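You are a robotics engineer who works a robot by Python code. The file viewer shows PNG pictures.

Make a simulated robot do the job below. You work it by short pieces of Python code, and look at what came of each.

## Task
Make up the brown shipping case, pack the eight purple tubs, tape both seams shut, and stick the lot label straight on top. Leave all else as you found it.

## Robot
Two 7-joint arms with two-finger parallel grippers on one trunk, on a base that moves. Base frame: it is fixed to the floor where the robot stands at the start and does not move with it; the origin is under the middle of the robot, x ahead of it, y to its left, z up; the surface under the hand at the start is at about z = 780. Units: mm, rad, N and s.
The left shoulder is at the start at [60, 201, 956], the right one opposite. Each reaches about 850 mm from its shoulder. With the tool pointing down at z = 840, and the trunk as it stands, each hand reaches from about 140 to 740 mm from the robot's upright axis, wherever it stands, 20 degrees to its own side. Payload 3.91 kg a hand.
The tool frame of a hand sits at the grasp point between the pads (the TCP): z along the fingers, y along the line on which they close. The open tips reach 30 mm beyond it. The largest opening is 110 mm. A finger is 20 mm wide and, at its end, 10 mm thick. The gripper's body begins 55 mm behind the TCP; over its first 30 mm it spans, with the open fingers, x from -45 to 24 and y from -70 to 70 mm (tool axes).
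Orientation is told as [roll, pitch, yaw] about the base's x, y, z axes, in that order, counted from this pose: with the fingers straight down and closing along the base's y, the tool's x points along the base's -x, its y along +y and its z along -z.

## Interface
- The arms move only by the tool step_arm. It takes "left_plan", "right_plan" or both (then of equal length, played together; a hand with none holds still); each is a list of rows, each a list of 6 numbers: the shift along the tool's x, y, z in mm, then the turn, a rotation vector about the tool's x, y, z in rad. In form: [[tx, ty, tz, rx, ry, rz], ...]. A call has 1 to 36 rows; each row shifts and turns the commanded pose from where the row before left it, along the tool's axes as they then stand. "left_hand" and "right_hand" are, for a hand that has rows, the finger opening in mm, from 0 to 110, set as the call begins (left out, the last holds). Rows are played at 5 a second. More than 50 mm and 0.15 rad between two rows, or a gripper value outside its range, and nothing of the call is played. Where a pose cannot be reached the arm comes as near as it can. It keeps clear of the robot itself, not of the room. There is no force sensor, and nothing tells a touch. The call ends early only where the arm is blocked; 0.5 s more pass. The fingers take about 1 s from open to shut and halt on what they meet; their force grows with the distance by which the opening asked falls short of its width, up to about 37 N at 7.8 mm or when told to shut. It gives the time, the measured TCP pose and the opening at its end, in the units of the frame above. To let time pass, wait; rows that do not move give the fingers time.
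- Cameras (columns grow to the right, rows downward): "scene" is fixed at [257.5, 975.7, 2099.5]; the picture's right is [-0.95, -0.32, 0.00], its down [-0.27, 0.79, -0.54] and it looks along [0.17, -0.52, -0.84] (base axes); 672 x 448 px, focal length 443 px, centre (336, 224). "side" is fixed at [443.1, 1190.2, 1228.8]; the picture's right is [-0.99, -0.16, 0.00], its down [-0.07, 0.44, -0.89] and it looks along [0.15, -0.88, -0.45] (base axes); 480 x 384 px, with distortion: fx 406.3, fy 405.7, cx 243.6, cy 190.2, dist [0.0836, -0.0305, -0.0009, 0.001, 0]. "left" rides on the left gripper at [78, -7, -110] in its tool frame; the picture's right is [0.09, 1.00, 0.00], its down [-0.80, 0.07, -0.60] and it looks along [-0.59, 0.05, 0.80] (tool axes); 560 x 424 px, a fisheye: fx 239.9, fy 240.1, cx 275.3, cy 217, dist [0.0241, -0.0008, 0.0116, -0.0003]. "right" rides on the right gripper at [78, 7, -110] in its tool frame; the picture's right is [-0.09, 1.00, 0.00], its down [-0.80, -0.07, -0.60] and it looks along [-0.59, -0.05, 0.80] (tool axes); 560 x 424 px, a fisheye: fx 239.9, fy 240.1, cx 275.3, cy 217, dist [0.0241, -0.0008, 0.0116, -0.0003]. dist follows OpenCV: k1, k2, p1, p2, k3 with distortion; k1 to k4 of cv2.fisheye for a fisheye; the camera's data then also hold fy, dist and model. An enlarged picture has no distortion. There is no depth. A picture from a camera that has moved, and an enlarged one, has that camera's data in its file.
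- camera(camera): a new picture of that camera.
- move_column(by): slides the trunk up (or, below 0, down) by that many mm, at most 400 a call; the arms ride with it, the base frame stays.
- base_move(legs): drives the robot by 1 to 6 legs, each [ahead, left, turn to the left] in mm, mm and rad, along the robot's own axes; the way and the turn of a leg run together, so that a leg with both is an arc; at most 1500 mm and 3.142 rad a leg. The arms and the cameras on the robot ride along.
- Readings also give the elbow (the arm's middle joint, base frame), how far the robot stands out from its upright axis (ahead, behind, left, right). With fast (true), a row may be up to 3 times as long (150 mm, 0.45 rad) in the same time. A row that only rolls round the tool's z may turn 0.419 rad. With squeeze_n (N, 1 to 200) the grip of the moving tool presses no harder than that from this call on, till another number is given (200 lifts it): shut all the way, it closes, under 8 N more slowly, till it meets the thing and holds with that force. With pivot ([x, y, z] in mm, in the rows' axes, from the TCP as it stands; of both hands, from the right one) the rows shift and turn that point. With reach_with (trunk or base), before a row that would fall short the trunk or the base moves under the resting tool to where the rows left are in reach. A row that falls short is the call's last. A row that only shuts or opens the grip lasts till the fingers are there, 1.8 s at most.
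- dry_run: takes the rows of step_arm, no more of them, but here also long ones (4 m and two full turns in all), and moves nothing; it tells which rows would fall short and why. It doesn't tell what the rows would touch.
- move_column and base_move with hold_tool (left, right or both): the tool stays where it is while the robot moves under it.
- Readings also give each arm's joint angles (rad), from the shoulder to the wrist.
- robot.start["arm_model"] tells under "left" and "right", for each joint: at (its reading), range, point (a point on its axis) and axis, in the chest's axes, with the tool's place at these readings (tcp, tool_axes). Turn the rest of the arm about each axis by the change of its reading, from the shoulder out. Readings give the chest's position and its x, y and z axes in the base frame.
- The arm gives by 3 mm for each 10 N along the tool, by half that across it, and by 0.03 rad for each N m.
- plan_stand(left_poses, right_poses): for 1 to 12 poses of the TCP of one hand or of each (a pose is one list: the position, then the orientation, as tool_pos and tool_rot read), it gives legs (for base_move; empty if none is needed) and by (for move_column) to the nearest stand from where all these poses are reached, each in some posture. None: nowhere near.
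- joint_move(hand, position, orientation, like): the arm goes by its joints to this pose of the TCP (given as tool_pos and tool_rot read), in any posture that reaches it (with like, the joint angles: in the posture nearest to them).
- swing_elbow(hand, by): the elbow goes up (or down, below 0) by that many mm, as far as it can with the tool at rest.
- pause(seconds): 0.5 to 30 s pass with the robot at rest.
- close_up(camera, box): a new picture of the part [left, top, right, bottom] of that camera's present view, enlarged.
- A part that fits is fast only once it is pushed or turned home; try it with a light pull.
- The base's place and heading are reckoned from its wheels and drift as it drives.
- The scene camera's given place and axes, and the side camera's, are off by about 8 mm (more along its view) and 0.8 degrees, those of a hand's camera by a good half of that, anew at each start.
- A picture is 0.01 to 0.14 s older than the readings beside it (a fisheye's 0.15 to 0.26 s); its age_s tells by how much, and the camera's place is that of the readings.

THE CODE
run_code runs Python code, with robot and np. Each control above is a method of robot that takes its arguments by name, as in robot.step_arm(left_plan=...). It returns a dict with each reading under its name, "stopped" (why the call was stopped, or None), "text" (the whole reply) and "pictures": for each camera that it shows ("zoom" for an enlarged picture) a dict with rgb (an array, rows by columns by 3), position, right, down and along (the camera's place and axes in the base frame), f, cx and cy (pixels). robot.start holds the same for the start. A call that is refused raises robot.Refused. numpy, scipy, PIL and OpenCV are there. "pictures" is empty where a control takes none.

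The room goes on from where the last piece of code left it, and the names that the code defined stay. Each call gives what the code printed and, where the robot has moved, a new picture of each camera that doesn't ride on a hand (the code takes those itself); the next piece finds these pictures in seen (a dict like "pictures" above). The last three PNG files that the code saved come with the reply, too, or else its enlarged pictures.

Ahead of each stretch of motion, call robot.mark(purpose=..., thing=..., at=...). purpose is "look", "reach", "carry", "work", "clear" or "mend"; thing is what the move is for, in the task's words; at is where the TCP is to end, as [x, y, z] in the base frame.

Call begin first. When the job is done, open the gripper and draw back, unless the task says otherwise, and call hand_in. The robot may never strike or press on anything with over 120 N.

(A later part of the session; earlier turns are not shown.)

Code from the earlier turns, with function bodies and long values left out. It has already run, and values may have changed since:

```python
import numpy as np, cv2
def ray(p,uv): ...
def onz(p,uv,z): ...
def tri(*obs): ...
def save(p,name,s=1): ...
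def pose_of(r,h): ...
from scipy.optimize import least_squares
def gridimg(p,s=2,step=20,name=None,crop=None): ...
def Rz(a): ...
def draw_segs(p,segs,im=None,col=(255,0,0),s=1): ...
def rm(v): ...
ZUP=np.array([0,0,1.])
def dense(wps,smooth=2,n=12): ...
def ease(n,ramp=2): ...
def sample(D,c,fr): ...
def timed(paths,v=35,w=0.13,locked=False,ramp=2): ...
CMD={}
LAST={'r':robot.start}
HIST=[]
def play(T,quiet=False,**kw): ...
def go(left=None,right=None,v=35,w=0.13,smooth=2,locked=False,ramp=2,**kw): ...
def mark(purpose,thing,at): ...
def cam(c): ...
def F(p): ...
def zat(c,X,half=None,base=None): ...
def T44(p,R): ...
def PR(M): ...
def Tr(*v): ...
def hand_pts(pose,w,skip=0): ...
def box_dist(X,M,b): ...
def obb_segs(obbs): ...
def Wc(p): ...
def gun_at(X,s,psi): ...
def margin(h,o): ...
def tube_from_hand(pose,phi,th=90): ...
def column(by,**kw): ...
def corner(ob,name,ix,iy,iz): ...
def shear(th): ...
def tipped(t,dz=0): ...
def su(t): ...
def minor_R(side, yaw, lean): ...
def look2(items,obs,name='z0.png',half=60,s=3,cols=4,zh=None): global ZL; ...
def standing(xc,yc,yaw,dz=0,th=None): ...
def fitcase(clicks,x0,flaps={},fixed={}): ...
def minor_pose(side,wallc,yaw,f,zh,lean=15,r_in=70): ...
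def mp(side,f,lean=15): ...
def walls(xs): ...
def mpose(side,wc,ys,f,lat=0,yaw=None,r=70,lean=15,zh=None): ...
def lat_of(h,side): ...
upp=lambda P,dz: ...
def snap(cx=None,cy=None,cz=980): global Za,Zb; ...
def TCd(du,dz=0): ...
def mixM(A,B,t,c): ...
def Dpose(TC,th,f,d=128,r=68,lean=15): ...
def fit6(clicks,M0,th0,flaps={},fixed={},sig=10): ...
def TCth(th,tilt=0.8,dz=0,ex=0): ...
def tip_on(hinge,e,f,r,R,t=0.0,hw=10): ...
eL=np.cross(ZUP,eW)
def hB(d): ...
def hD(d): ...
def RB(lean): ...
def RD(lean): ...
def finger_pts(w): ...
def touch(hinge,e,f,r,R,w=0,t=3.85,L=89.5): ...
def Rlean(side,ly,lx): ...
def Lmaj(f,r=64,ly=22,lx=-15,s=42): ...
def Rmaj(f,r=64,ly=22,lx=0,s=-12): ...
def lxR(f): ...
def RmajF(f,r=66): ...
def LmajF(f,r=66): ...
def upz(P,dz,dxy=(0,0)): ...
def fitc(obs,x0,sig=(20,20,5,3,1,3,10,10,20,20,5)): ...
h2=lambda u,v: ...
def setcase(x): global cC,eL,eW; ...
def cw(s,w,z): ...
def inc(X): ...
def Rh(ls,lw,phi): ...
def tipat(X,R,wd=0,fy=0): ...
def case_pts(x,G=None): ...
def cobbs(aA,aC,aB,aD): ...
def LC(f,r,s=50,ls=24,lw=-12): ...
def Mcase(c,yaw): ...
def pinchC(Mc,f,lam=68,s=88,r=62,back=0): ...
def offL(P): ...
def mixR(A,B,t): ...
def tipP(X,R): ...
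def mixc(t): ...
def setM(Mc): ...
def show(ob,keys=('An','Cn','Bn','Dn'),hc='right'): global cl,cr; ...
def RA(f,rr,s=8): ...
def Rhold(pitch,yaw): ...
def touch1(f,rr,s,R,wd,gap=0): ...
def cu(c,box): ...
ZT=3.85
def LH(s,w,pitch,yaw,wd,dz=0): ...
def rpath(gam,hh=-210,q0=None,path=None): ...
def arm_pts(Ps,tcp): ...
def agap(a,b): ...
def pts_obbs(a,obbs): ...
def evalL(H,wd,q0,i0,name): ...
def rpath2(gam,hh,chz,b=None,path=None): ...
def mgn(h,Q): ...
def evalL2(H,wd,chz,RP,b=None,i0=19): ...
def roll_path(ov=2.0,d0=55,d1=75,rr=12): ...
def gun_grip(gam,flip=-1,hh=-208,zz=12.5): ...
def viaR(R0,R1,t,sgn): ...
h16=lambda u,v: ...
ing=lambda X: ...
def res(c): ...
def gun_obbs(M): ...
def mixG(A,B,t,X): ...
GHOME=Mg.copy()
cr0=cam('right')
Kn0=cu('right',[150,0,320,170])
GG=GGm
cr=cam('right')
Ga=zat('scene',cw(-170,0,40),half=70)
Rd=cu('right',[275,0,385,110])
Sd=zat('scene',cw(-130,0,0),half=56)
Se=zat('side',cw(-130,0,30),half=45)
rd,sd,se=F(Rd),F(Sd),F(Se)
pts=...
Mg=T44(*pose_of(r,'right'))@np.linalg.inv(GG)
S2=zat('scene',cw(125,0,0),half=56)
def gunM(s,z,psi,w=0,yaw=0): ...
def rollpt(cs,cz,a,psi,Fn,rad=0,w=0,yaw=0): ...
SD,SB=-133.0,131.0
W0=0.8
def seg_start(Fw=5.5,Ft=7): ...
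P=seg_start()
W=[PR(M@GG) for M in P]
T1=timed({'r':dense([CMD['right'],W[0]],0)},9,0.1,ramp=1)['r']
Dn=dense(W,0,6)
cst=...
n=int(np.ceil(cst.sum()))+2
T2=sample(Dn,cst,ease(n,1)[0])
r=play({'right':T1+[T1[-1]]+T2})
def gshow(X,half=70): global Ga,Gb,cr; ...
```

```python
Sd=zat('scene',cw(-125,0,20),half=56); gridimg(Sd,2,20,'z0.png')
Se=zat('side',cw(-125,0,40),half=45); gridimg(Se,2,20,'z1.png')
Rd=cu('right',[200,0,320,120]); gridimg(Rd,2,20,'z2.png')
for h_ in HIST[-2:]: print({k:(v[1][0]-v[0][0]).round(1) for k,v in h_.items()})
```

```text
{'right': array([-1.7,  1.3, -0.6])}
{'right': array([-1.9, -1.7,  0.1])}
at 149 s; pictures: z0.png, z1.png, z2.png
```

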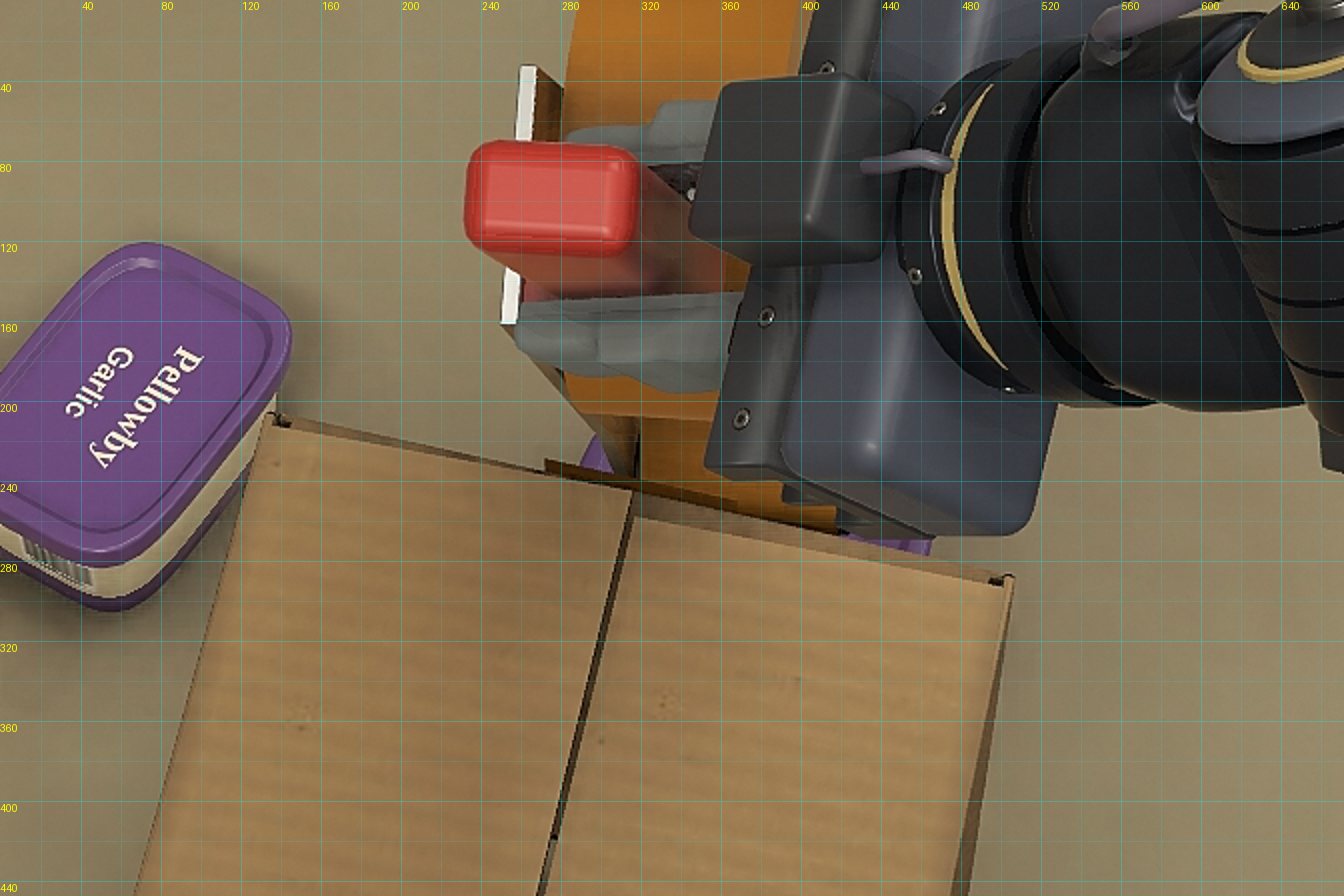

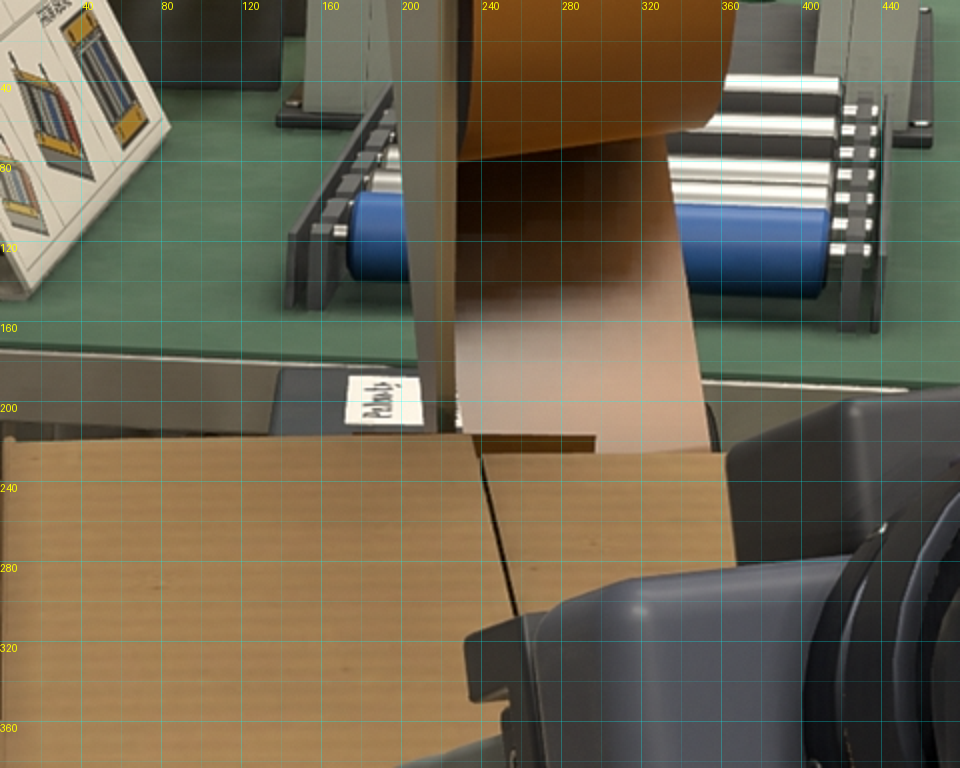

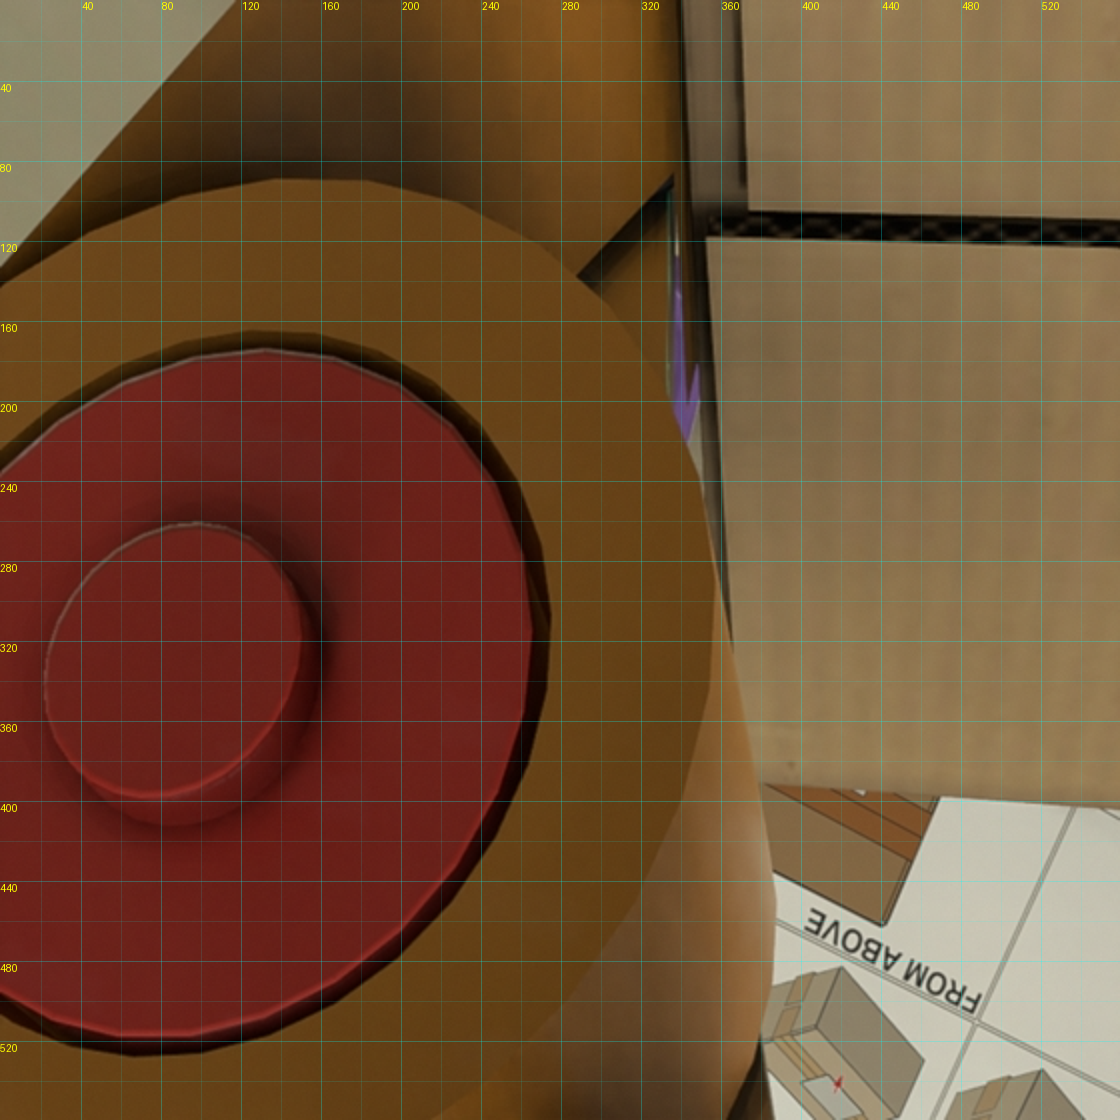

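```python
S2=zat('scene',cw(125,0,-60),half=70); gridimg(S2,2,20,'z0.png'); S3=zat('side',cw(130,0,-110),half=90); gridimg(S3,2,20,'z1.png'); cl=cam('left'); save(cl,'z2.png',2)
```

```text
at 149 s; pictures: z0.png, z1.png, z2.png
```

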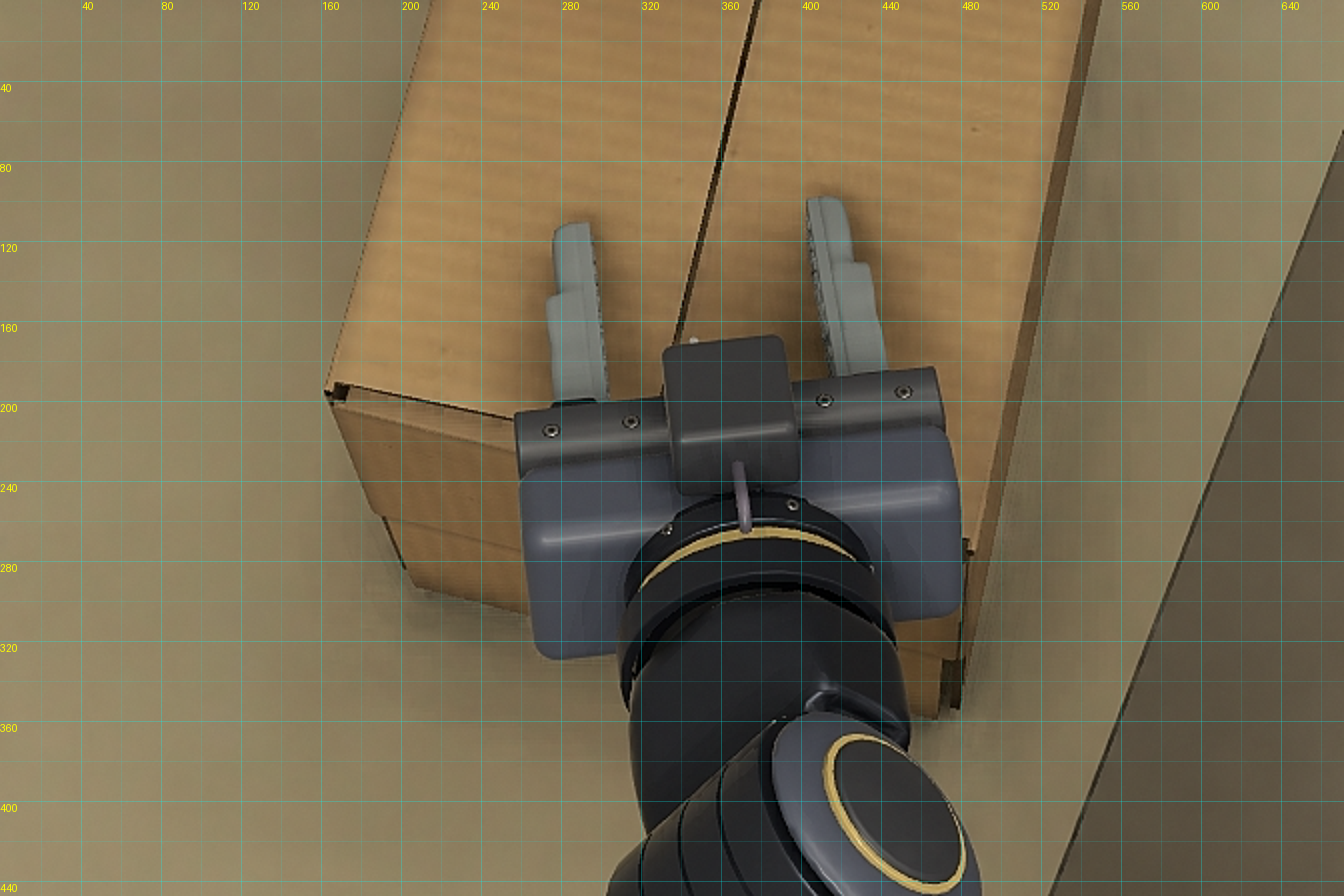

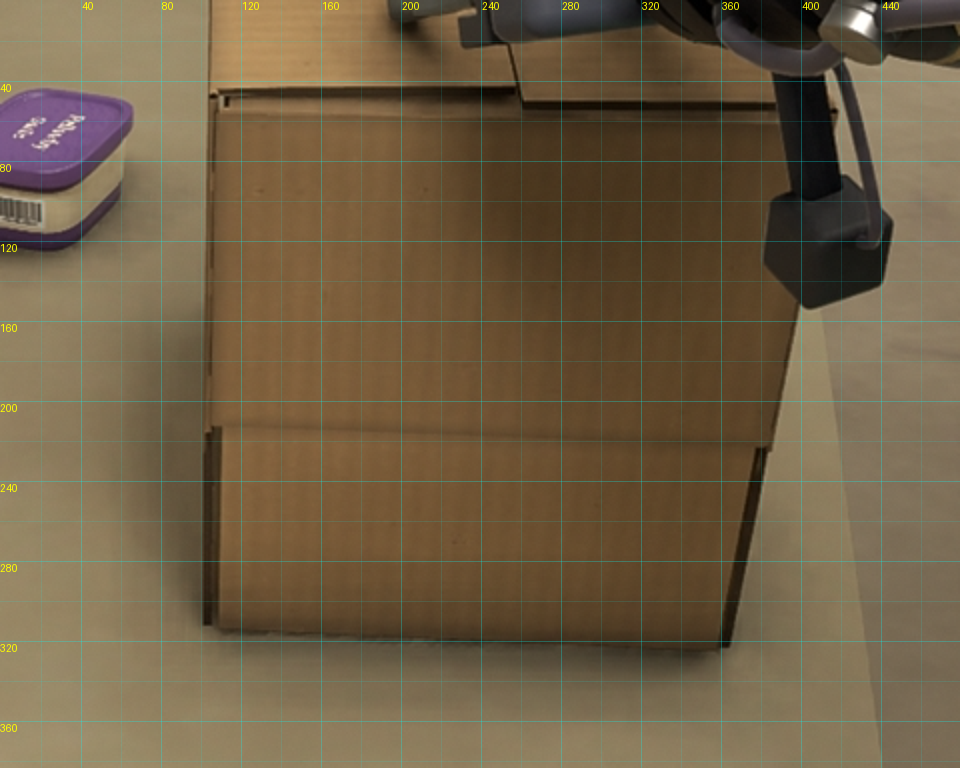

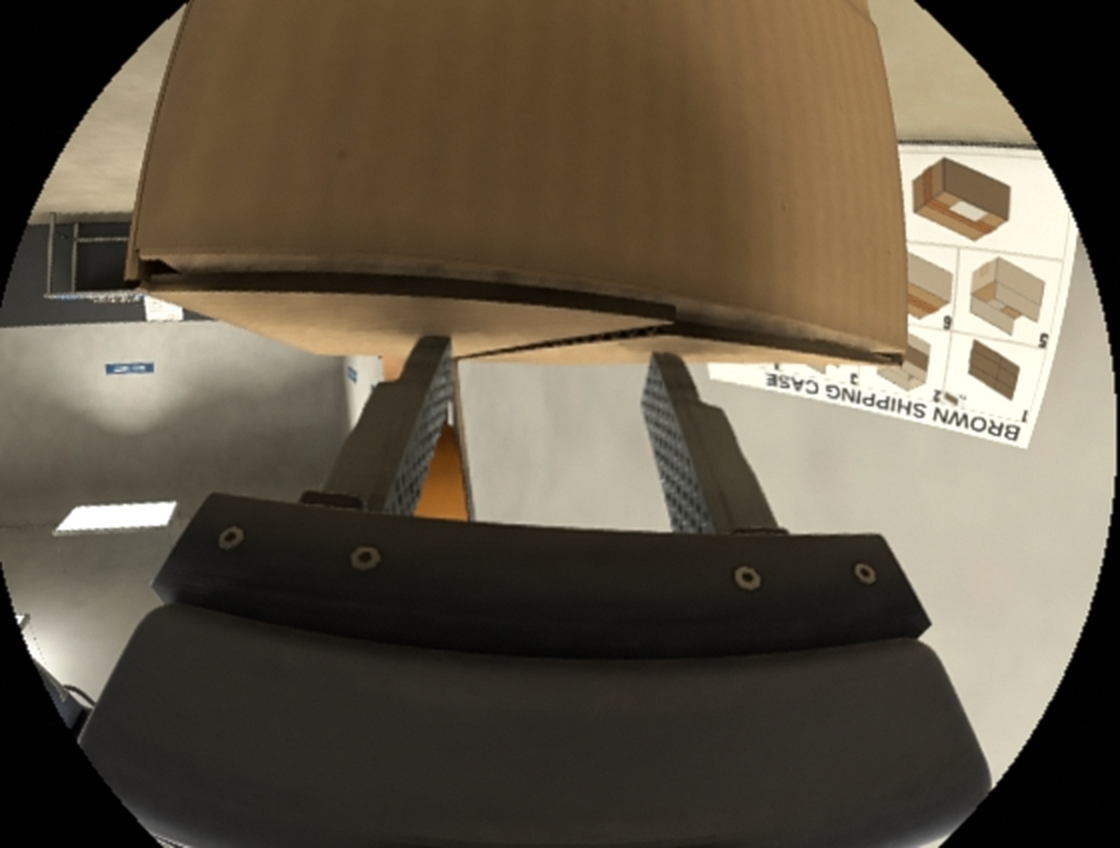

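```python
rd,sd,se,s2,s3=F(Rd),F(Sd),F(Se),F(S2),F(S3)
pts={'far tip D':[(sd,(316,245)),(se,(235,217))],'near tip D':[(sd,(317,258)),(se,(239,227))],'A hinge D':[(sd,(135,206)),(se,(5,219))],
'tape near corner':[(sd,(369,250)),(se,(298,218))],'A hinge B':[(s2,(164,195)),(s3,(107,48))],'C hinge B':[(s2,(485,275)),(s3,(416,55))],'Af foot':[(s2,(202,284)),(s3,(104,312))],'Cf foot':[(s2,(480,354)),(s3,(363,323))]}
for k,o in pts.items():
    X,e=tri(*o); print(k,inc(X).round(1),e)
Gs=zat('side',cw(-125,0,190),half=75); gridimg(Gs,2,20,'z0.png'); Rk=cu('right',[120,0,330,210]); gridimg(Rk,2,20,'z1.png')
gridimg(Kn0,2,20,'z2.png')
```

```text
far tip D [-100.8    4.5   34.4] [0.1, 0.1]
near tip D [-95.5   2.9  31.7] [0.3, 0.3]
A hinge D [-103.    95.    32.2] [0.0, 0.0]
tape near corner [-104.9  -20.7   33.2] [0.2, 0.2]
A hinge B [154.2  91.2  -0.3] [0.2, 0.2]
C hinge B [156.9 -91.6  -0.1] [0.4, 0.4]
Af foot [ 126.4   90.1 -212.8] [0.5, 0.5]
Cf foot [ 127.9  -93.2 -213.9] [0.9, 0.9]
at 149 s; pictures: z0.png, z1.png, z2.png
```

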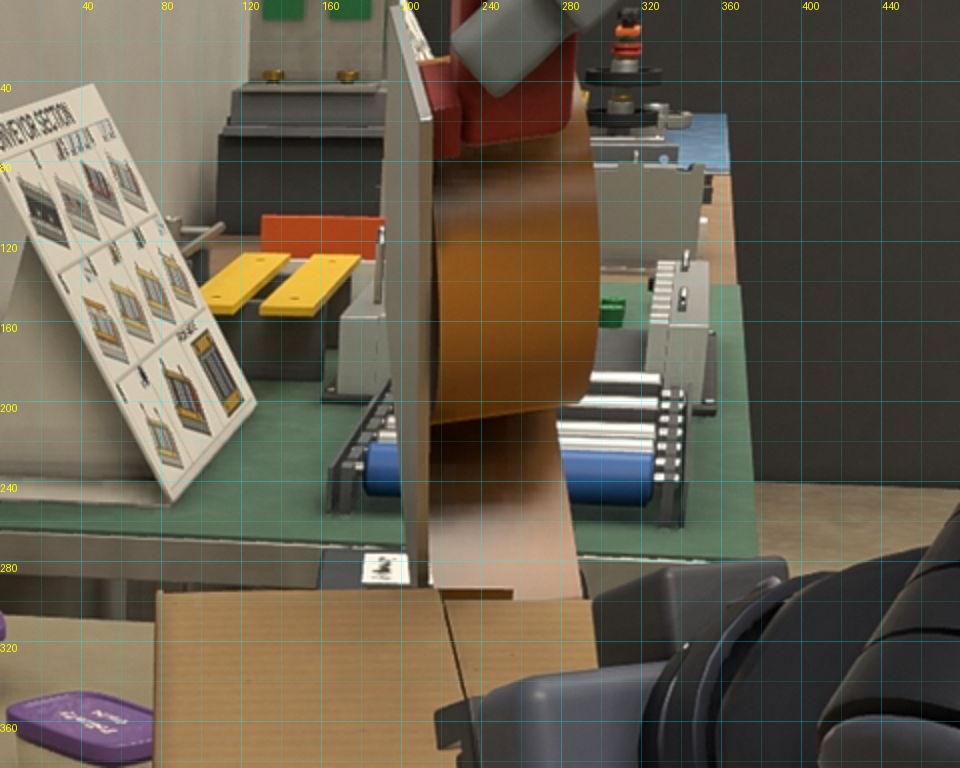

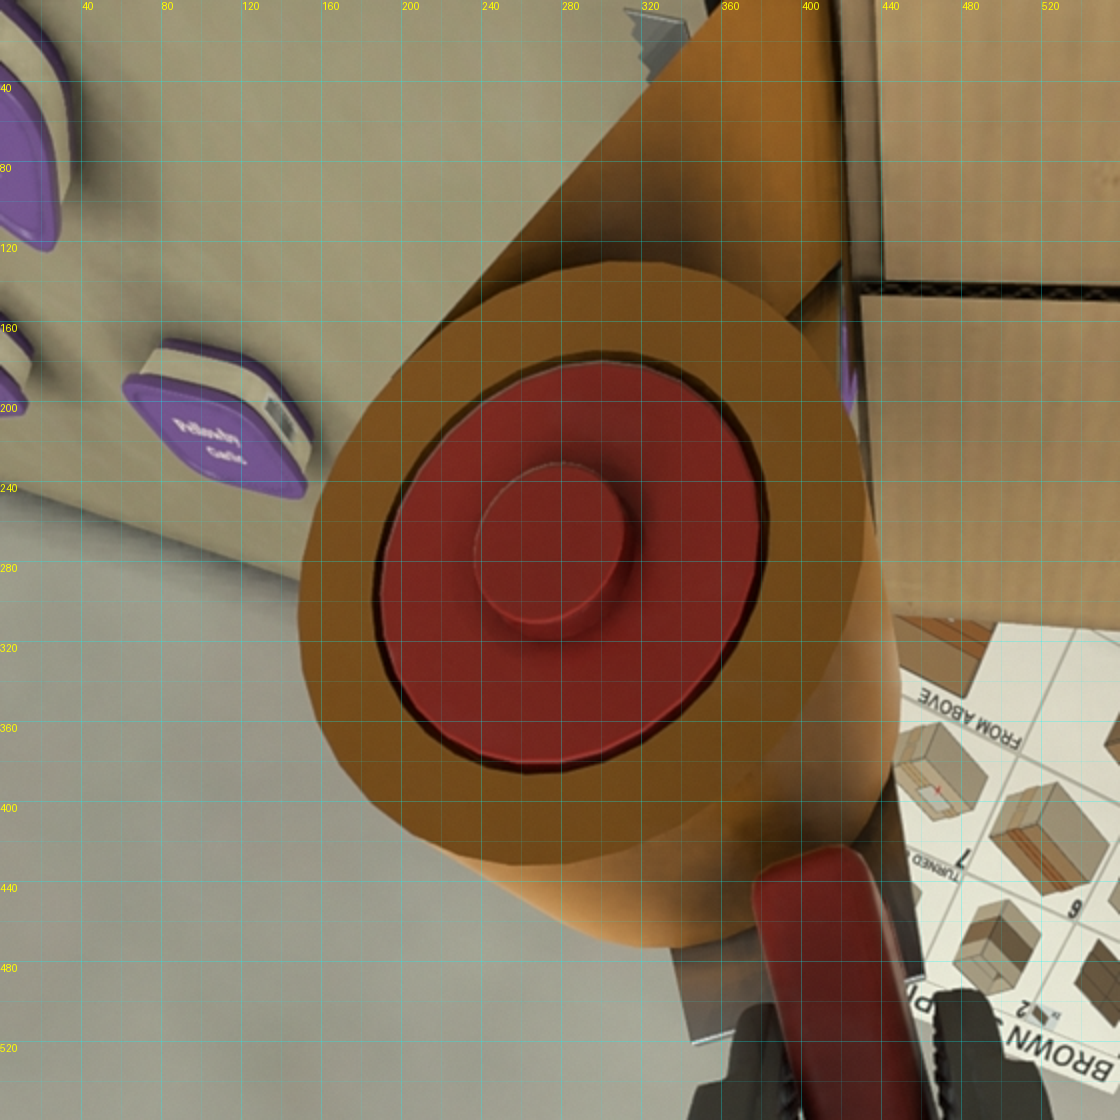

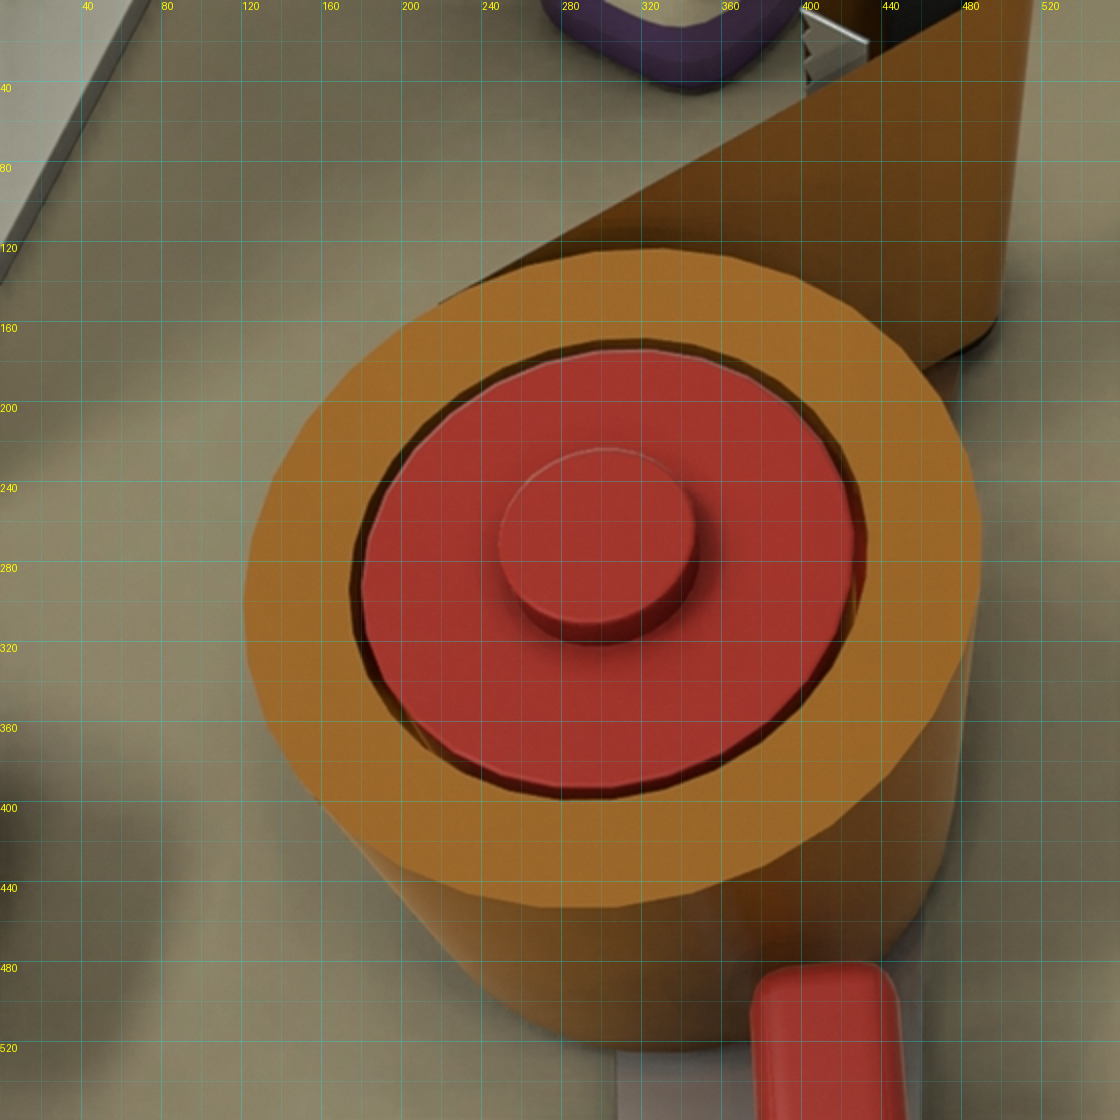

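```python
def ingun(pic,uv,z,M):
    o,d=ray(F(pic),uv); Mi=np.linalg.inv(M); o=(Mi@np.append(o,1))[:3]; d=Mi[:3,:3]@d; return o+d*(z-o[2])/d[2]
REF={'knob':ingun(Kn0,(298,268),28.7,GHOME),'blade':ingun(Kn0,(401,4),25.5,GHOME),'broot':ingun(Kn0,(433,21),25.7,GHOME),
     'plate':ingun(cr0,((340.5+.5)/1.5-.5,(272+.5)/1.5-.5),-28,GHOME),'hfront':ingun(Kn0,(412,481),17,GHOME)}
print(REF)
def fitgun(obs,M0,sg=(8,8,8,0.2,0.2,0.2)):
    def mk(x): return M0@Tr(-208,32,0)@T44(x[:3],rm(x[3:]))@Tr(208,-32,0)
    def res(x):
        M=mk(x); r_=[]
        for p,uv,X in obs:
            o,d=ray(p,uv); v=(M@np.append(X,1))[:3]-o; r_+=list(v-d*(v@d))
        return np.concatenate([r_,x/np.array(sg)])
    s=least_squares(res,np.zeros(6)); print('gun fit',s.x[:3].round(1),np.degrees(s.x[3:]).round(1),np.linalg.norm(res(s.x)[:3*len(obs)].reshape(-1,3),axis=1).round(1)); return mk(s.x)
rk,gs=F(Rk),F(Gs)
Mn=T44(*pose_of(LAST['r'],'right'))@np.linalg.inv(GG)
obs=[(rk,(274,270),REF['knob']),(rk,(312,4),REF['blade']),(rk,(342,11),REF['broot']),(rk,(346,521),REF['plate']),(rk,(403,427),REF['hfront']),
     (sd,(268,33),np.array([-177,69.5,-27.5])),(gs,(201,3),np.array([-177,69.5,-27.5]))]
Mc_=fitgun(obs,Mn)
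print('roller',inc(Mc_[:3,3]).round(1),'axis',inc(cC+Mc_[:3,2]).round(3),'h',inc(cC+Mc_[:3,0]).round(3))
draw_segs(gs,obb_segs(gun_obbs(Mc_)),s=2).save('z0.png'); draw_segs(sd,obb_segs(gun_obbs(Mc_)),s=2).save('z1.png')
```

```text
{'knob': array([-107.143,   57.336,   28.7  ]), 'blade': array([-16.688,  24.49 ,  25.5  ]), 'broot': array([-25.135,  15.458,  25.7  ]), 'plate': array([-176.392,   71.577,  -28.   ]), 'hfront': array([-164.743,   30.8  ,   17.   ])}
gun fit [4.1 0.1 0.5] [-6.4 -4.9 10.1] [0.5 0.1 0.1 0.8 0.4 0.6 0.3]
roller [-123.   -20.6   25.2] axis [-0.048 -0.992  0.118] h [-0.517 -0.076 -0.853]
at 149 s; pictures: z0.png, z1.png
```

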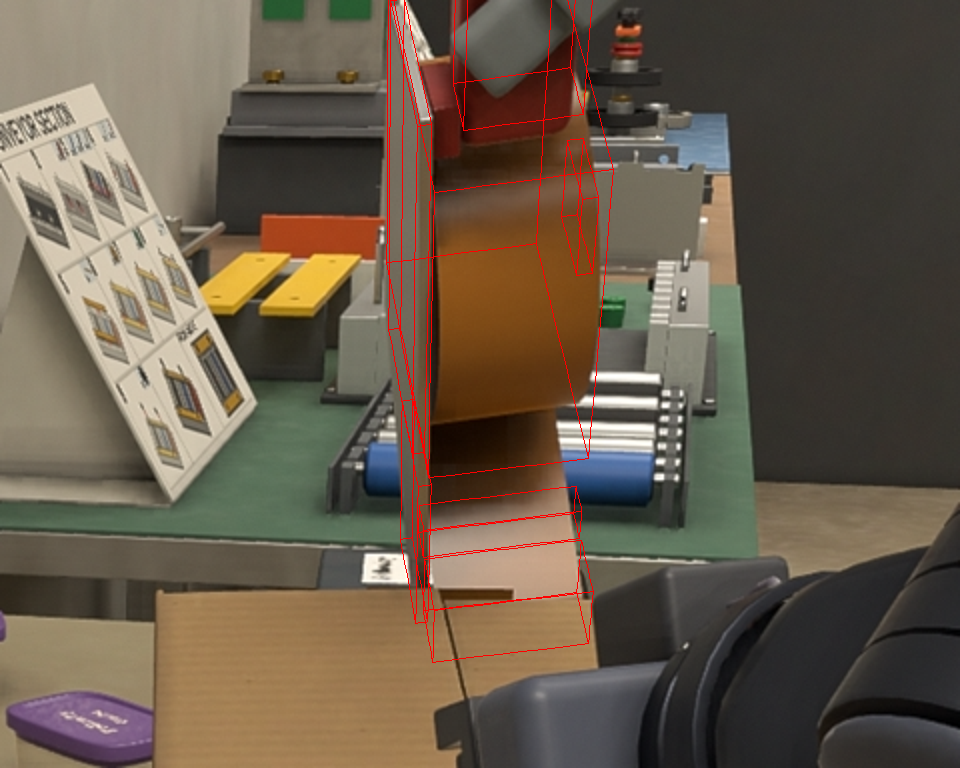

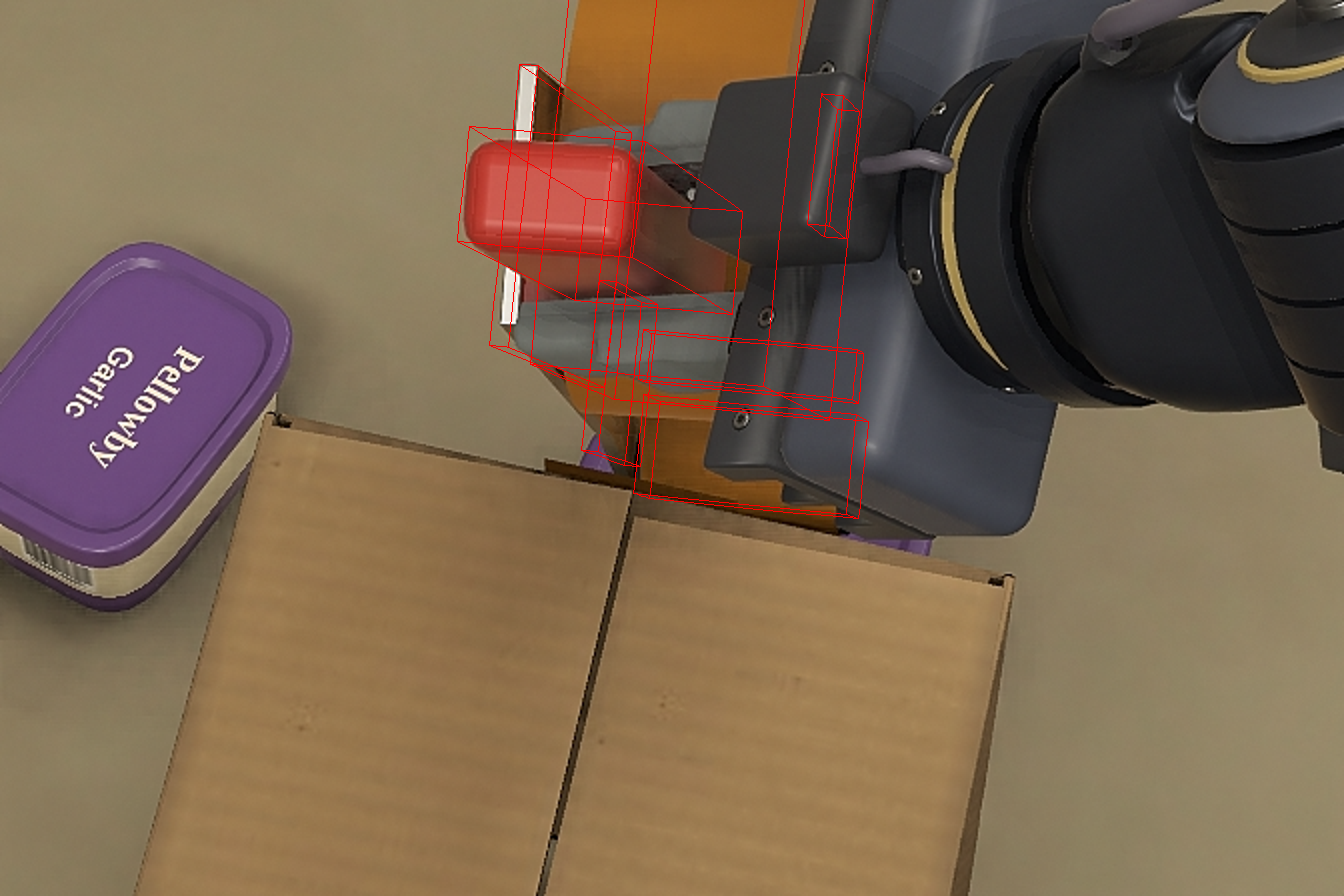

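```python
Mt=gunM(-97,13,88,w=8,yaw=-1)
mark('mend','tape gun (take the push off the tipped case)',(Mt@GG)[:3,3])
Mcmd=T44(*CMD['right'])@np.linalg.inv(GG)
r=go(right=[PR(mixG(Mcmd,Mt,t,Mcmd[:3,3]*(1-t)+Mt[:3,3]*t)@GG) for t in(0.33,0.66,1)],v=16,w=0.06,smooth=0)
def gl():
    global Rk,Sd,Se
    Rk=cu('right',[120,0,330,210]); gridimg(Rk,2,20,'z0.png'); Sd=zat('scene',cw(-125,0,20),half=56); gridimg(Sd,2,20,'z1.png'); Se=zat('side',cw(-125,0,40),half=45); gridimg(Se,2,20,'z2.png')
gl()
```

```text
left pos [ 418.3  532.3 1022.3] err [ 2.7 -4.6  5.7] rot err [-0.021 -0.002 -0.001] w 59.7 q [ 0.7   1.1   1.    1.9  -0.64  0.1  -0.83] elbow [ 195.  959. 1214.]
right pos [ 444.7  294.5 1219.3] err [ 0.3 -0.4 -0.1] rot err [-0.026  0.002 -0.   ] w 26.7 q [-0.05  0.16  0.12  1.77 -0.75  0.55  0.43] elbow [  10.  209. 1451.]
t 151.1 base [-98.4, 525.2, -0.007] chest [-100.4, 524.9, 1136.8]
at 151 s; pictures: scene, side, z0.png, z1.png, z2.png
```

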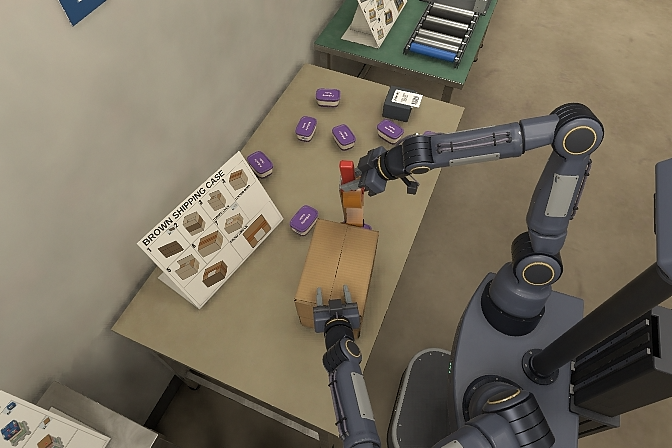

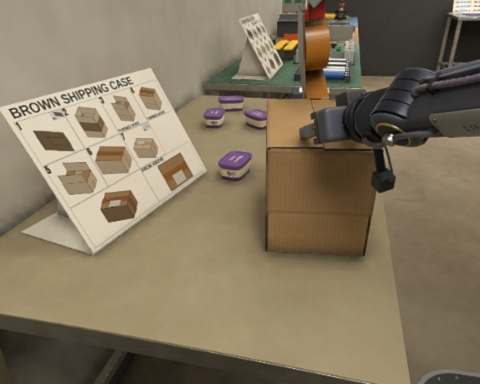

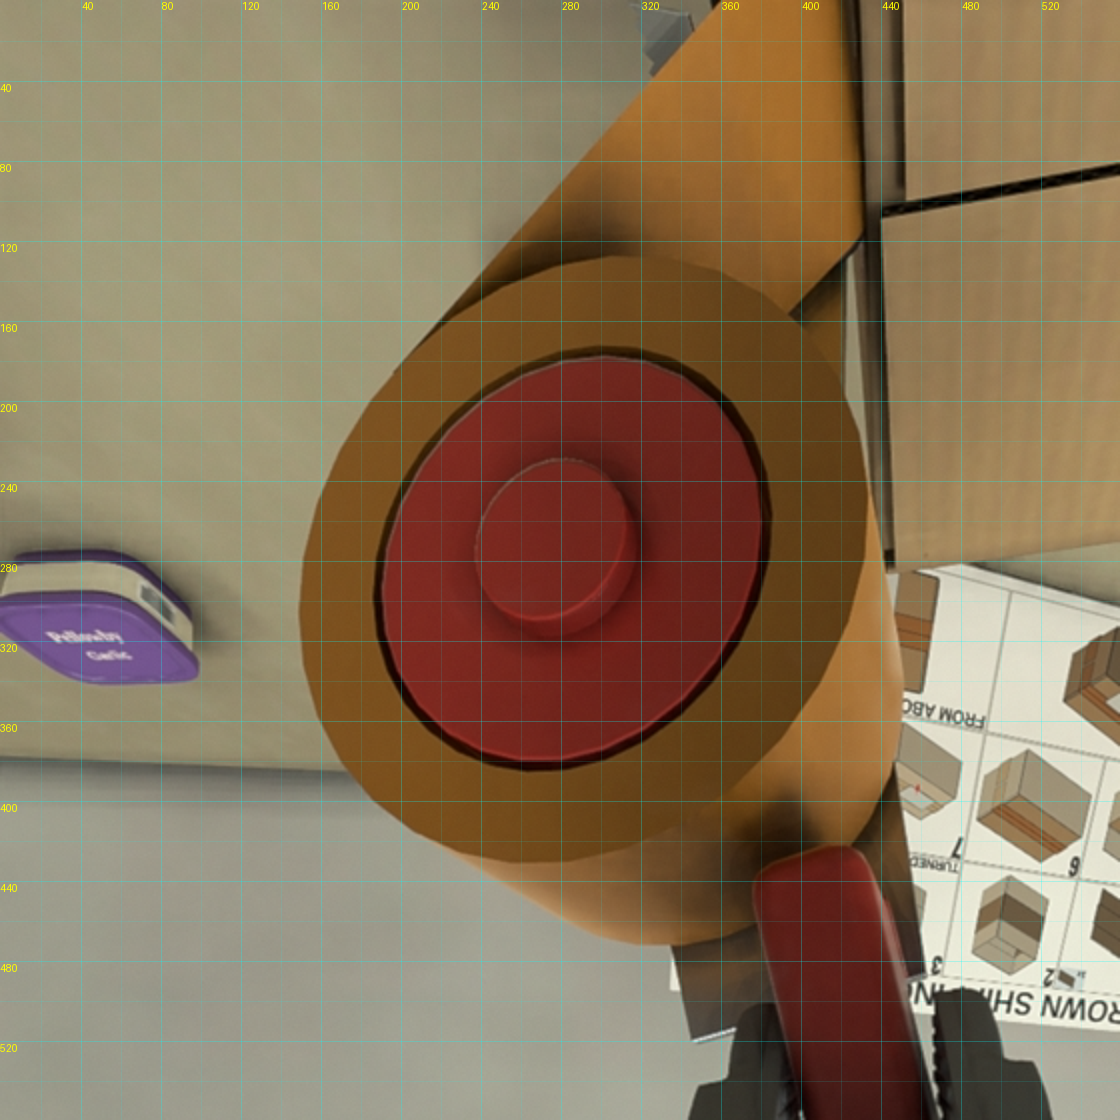

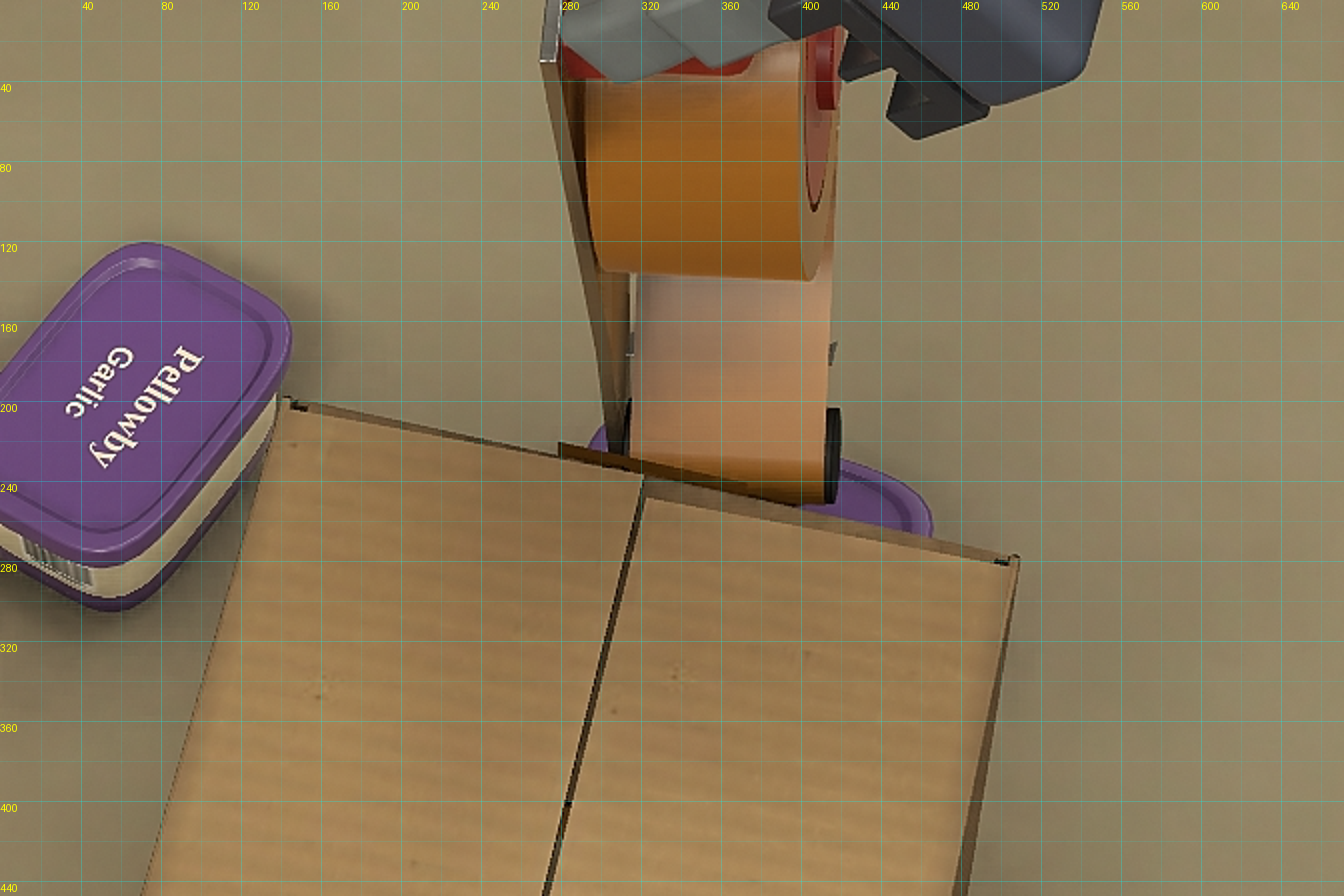

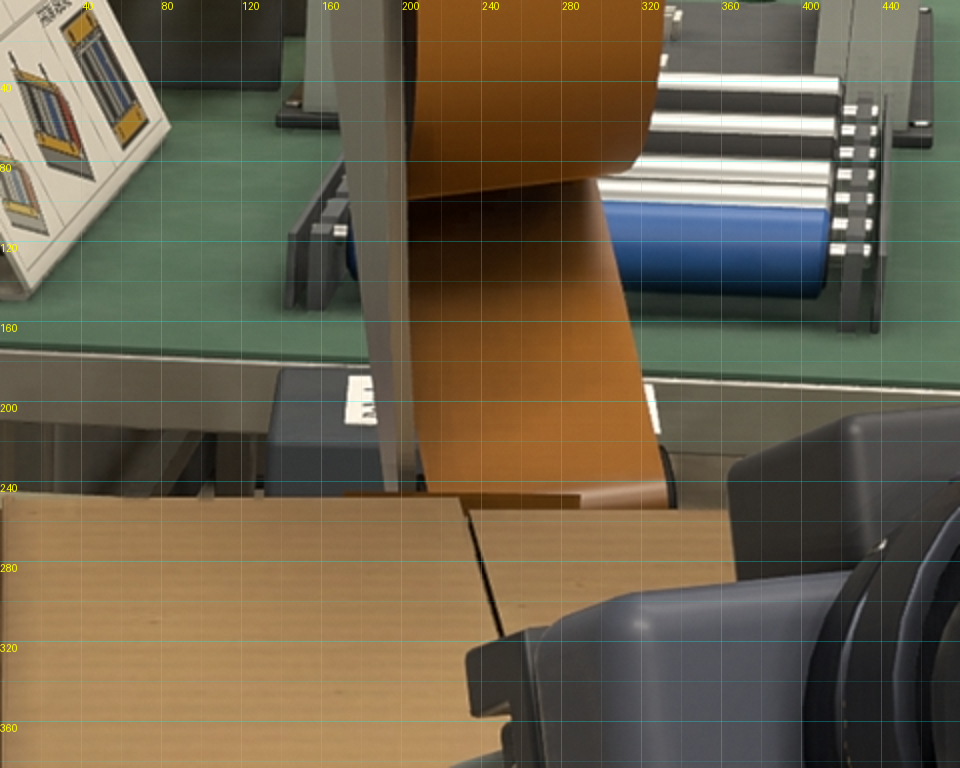

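```python
rk,sd,se=F(Rk),F(Sd),F(Se)
Hm=T44(*pose_of(LAST['r'],'right')); Mn=Hm@np.linalg.inv(GG)
obs=[(rk,(275.5,268.5),REF['knob']),(rk,(314,3),REF['blade']),(rk,(344,10),REF['broot']),(rk,(346,520),REF['plate']),(rk,(403,427),REF['hfront']),
     (sd,(416,227),np.array([0,0,26.])),(se,(335,238.5),np.array([0,0,26.]))]
Mc_=fitgun(obs,Mn)
print('roller',inc(Mc_[:3,3]).round(1),'axis',inc(cC+Mc_[:3,2]).round(3),'h',inc(cC+Mc_[:3,0]).round(3))
for k,o in {'far tip D':[(sd,(322,237)),(se,(230,248.5))],'near tip D':[(sd,(323,248)),(se,(235,255))],'tape near':[(sd,(374,242)),(se,(290,247))],'tape far':[(sd,(280,221)),(se,(172,245.5))],'roller end':[(sd,(416,227)),(se,(335,238.5))]}.items():
    X,e=tri(*o); print(k,inc(X).round(1),e)
GG2=np.linalg.inv(Mc_)@Hm; print(GG2)
draw_segs(se,obb_segs(gun_obbs(Mc_)),s=2).save('z0.png'); draw_segs(sd,obb_segs(gun_obbs(Mc_)),s=2).save('z1.png')
X=hand_pts((CMD['left'][0]-45*eL,CMD['left'][1]),60,4); print('left body clearance after slide',box_dist(X,*cobbs(-90,-90,90,90)['body']))
```

```text
gun fit [3.8 1.  3.2] [-7.7 -4.2  8.8] [0.1 2.  1.8 0.1 0.5 4.1 1.8]
roller [-137.   -13.6   12.8] axis [-0.105 -0.99   0.093] h [-0.215 -0.069 -0.974]
far tip D [-116.3    4.4   18. ] [0.1, 0.1]
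near tip D [-111.     2.7   16.7] [0.1, 0.1]
tape near [-119.8  -20.4   17.9] [0.4, 0.4]
tape far [-120.7   27.    17.8] [0.4, 0.4]
roller end [-132.7  -39.2   18.5] [0.2, 0.2]
[[   0.741   -0.165    0.651 -211.056]
 [  -0.209   -0.978   -0.01    30.42 ]
 [   0.638   -0.129   -0.759    6.901]
 [   0.       0.       0.       1.   ]]
left body clearance after slide 24.0584139407257
at 151 s; pictures: z0.png, z1.png
```

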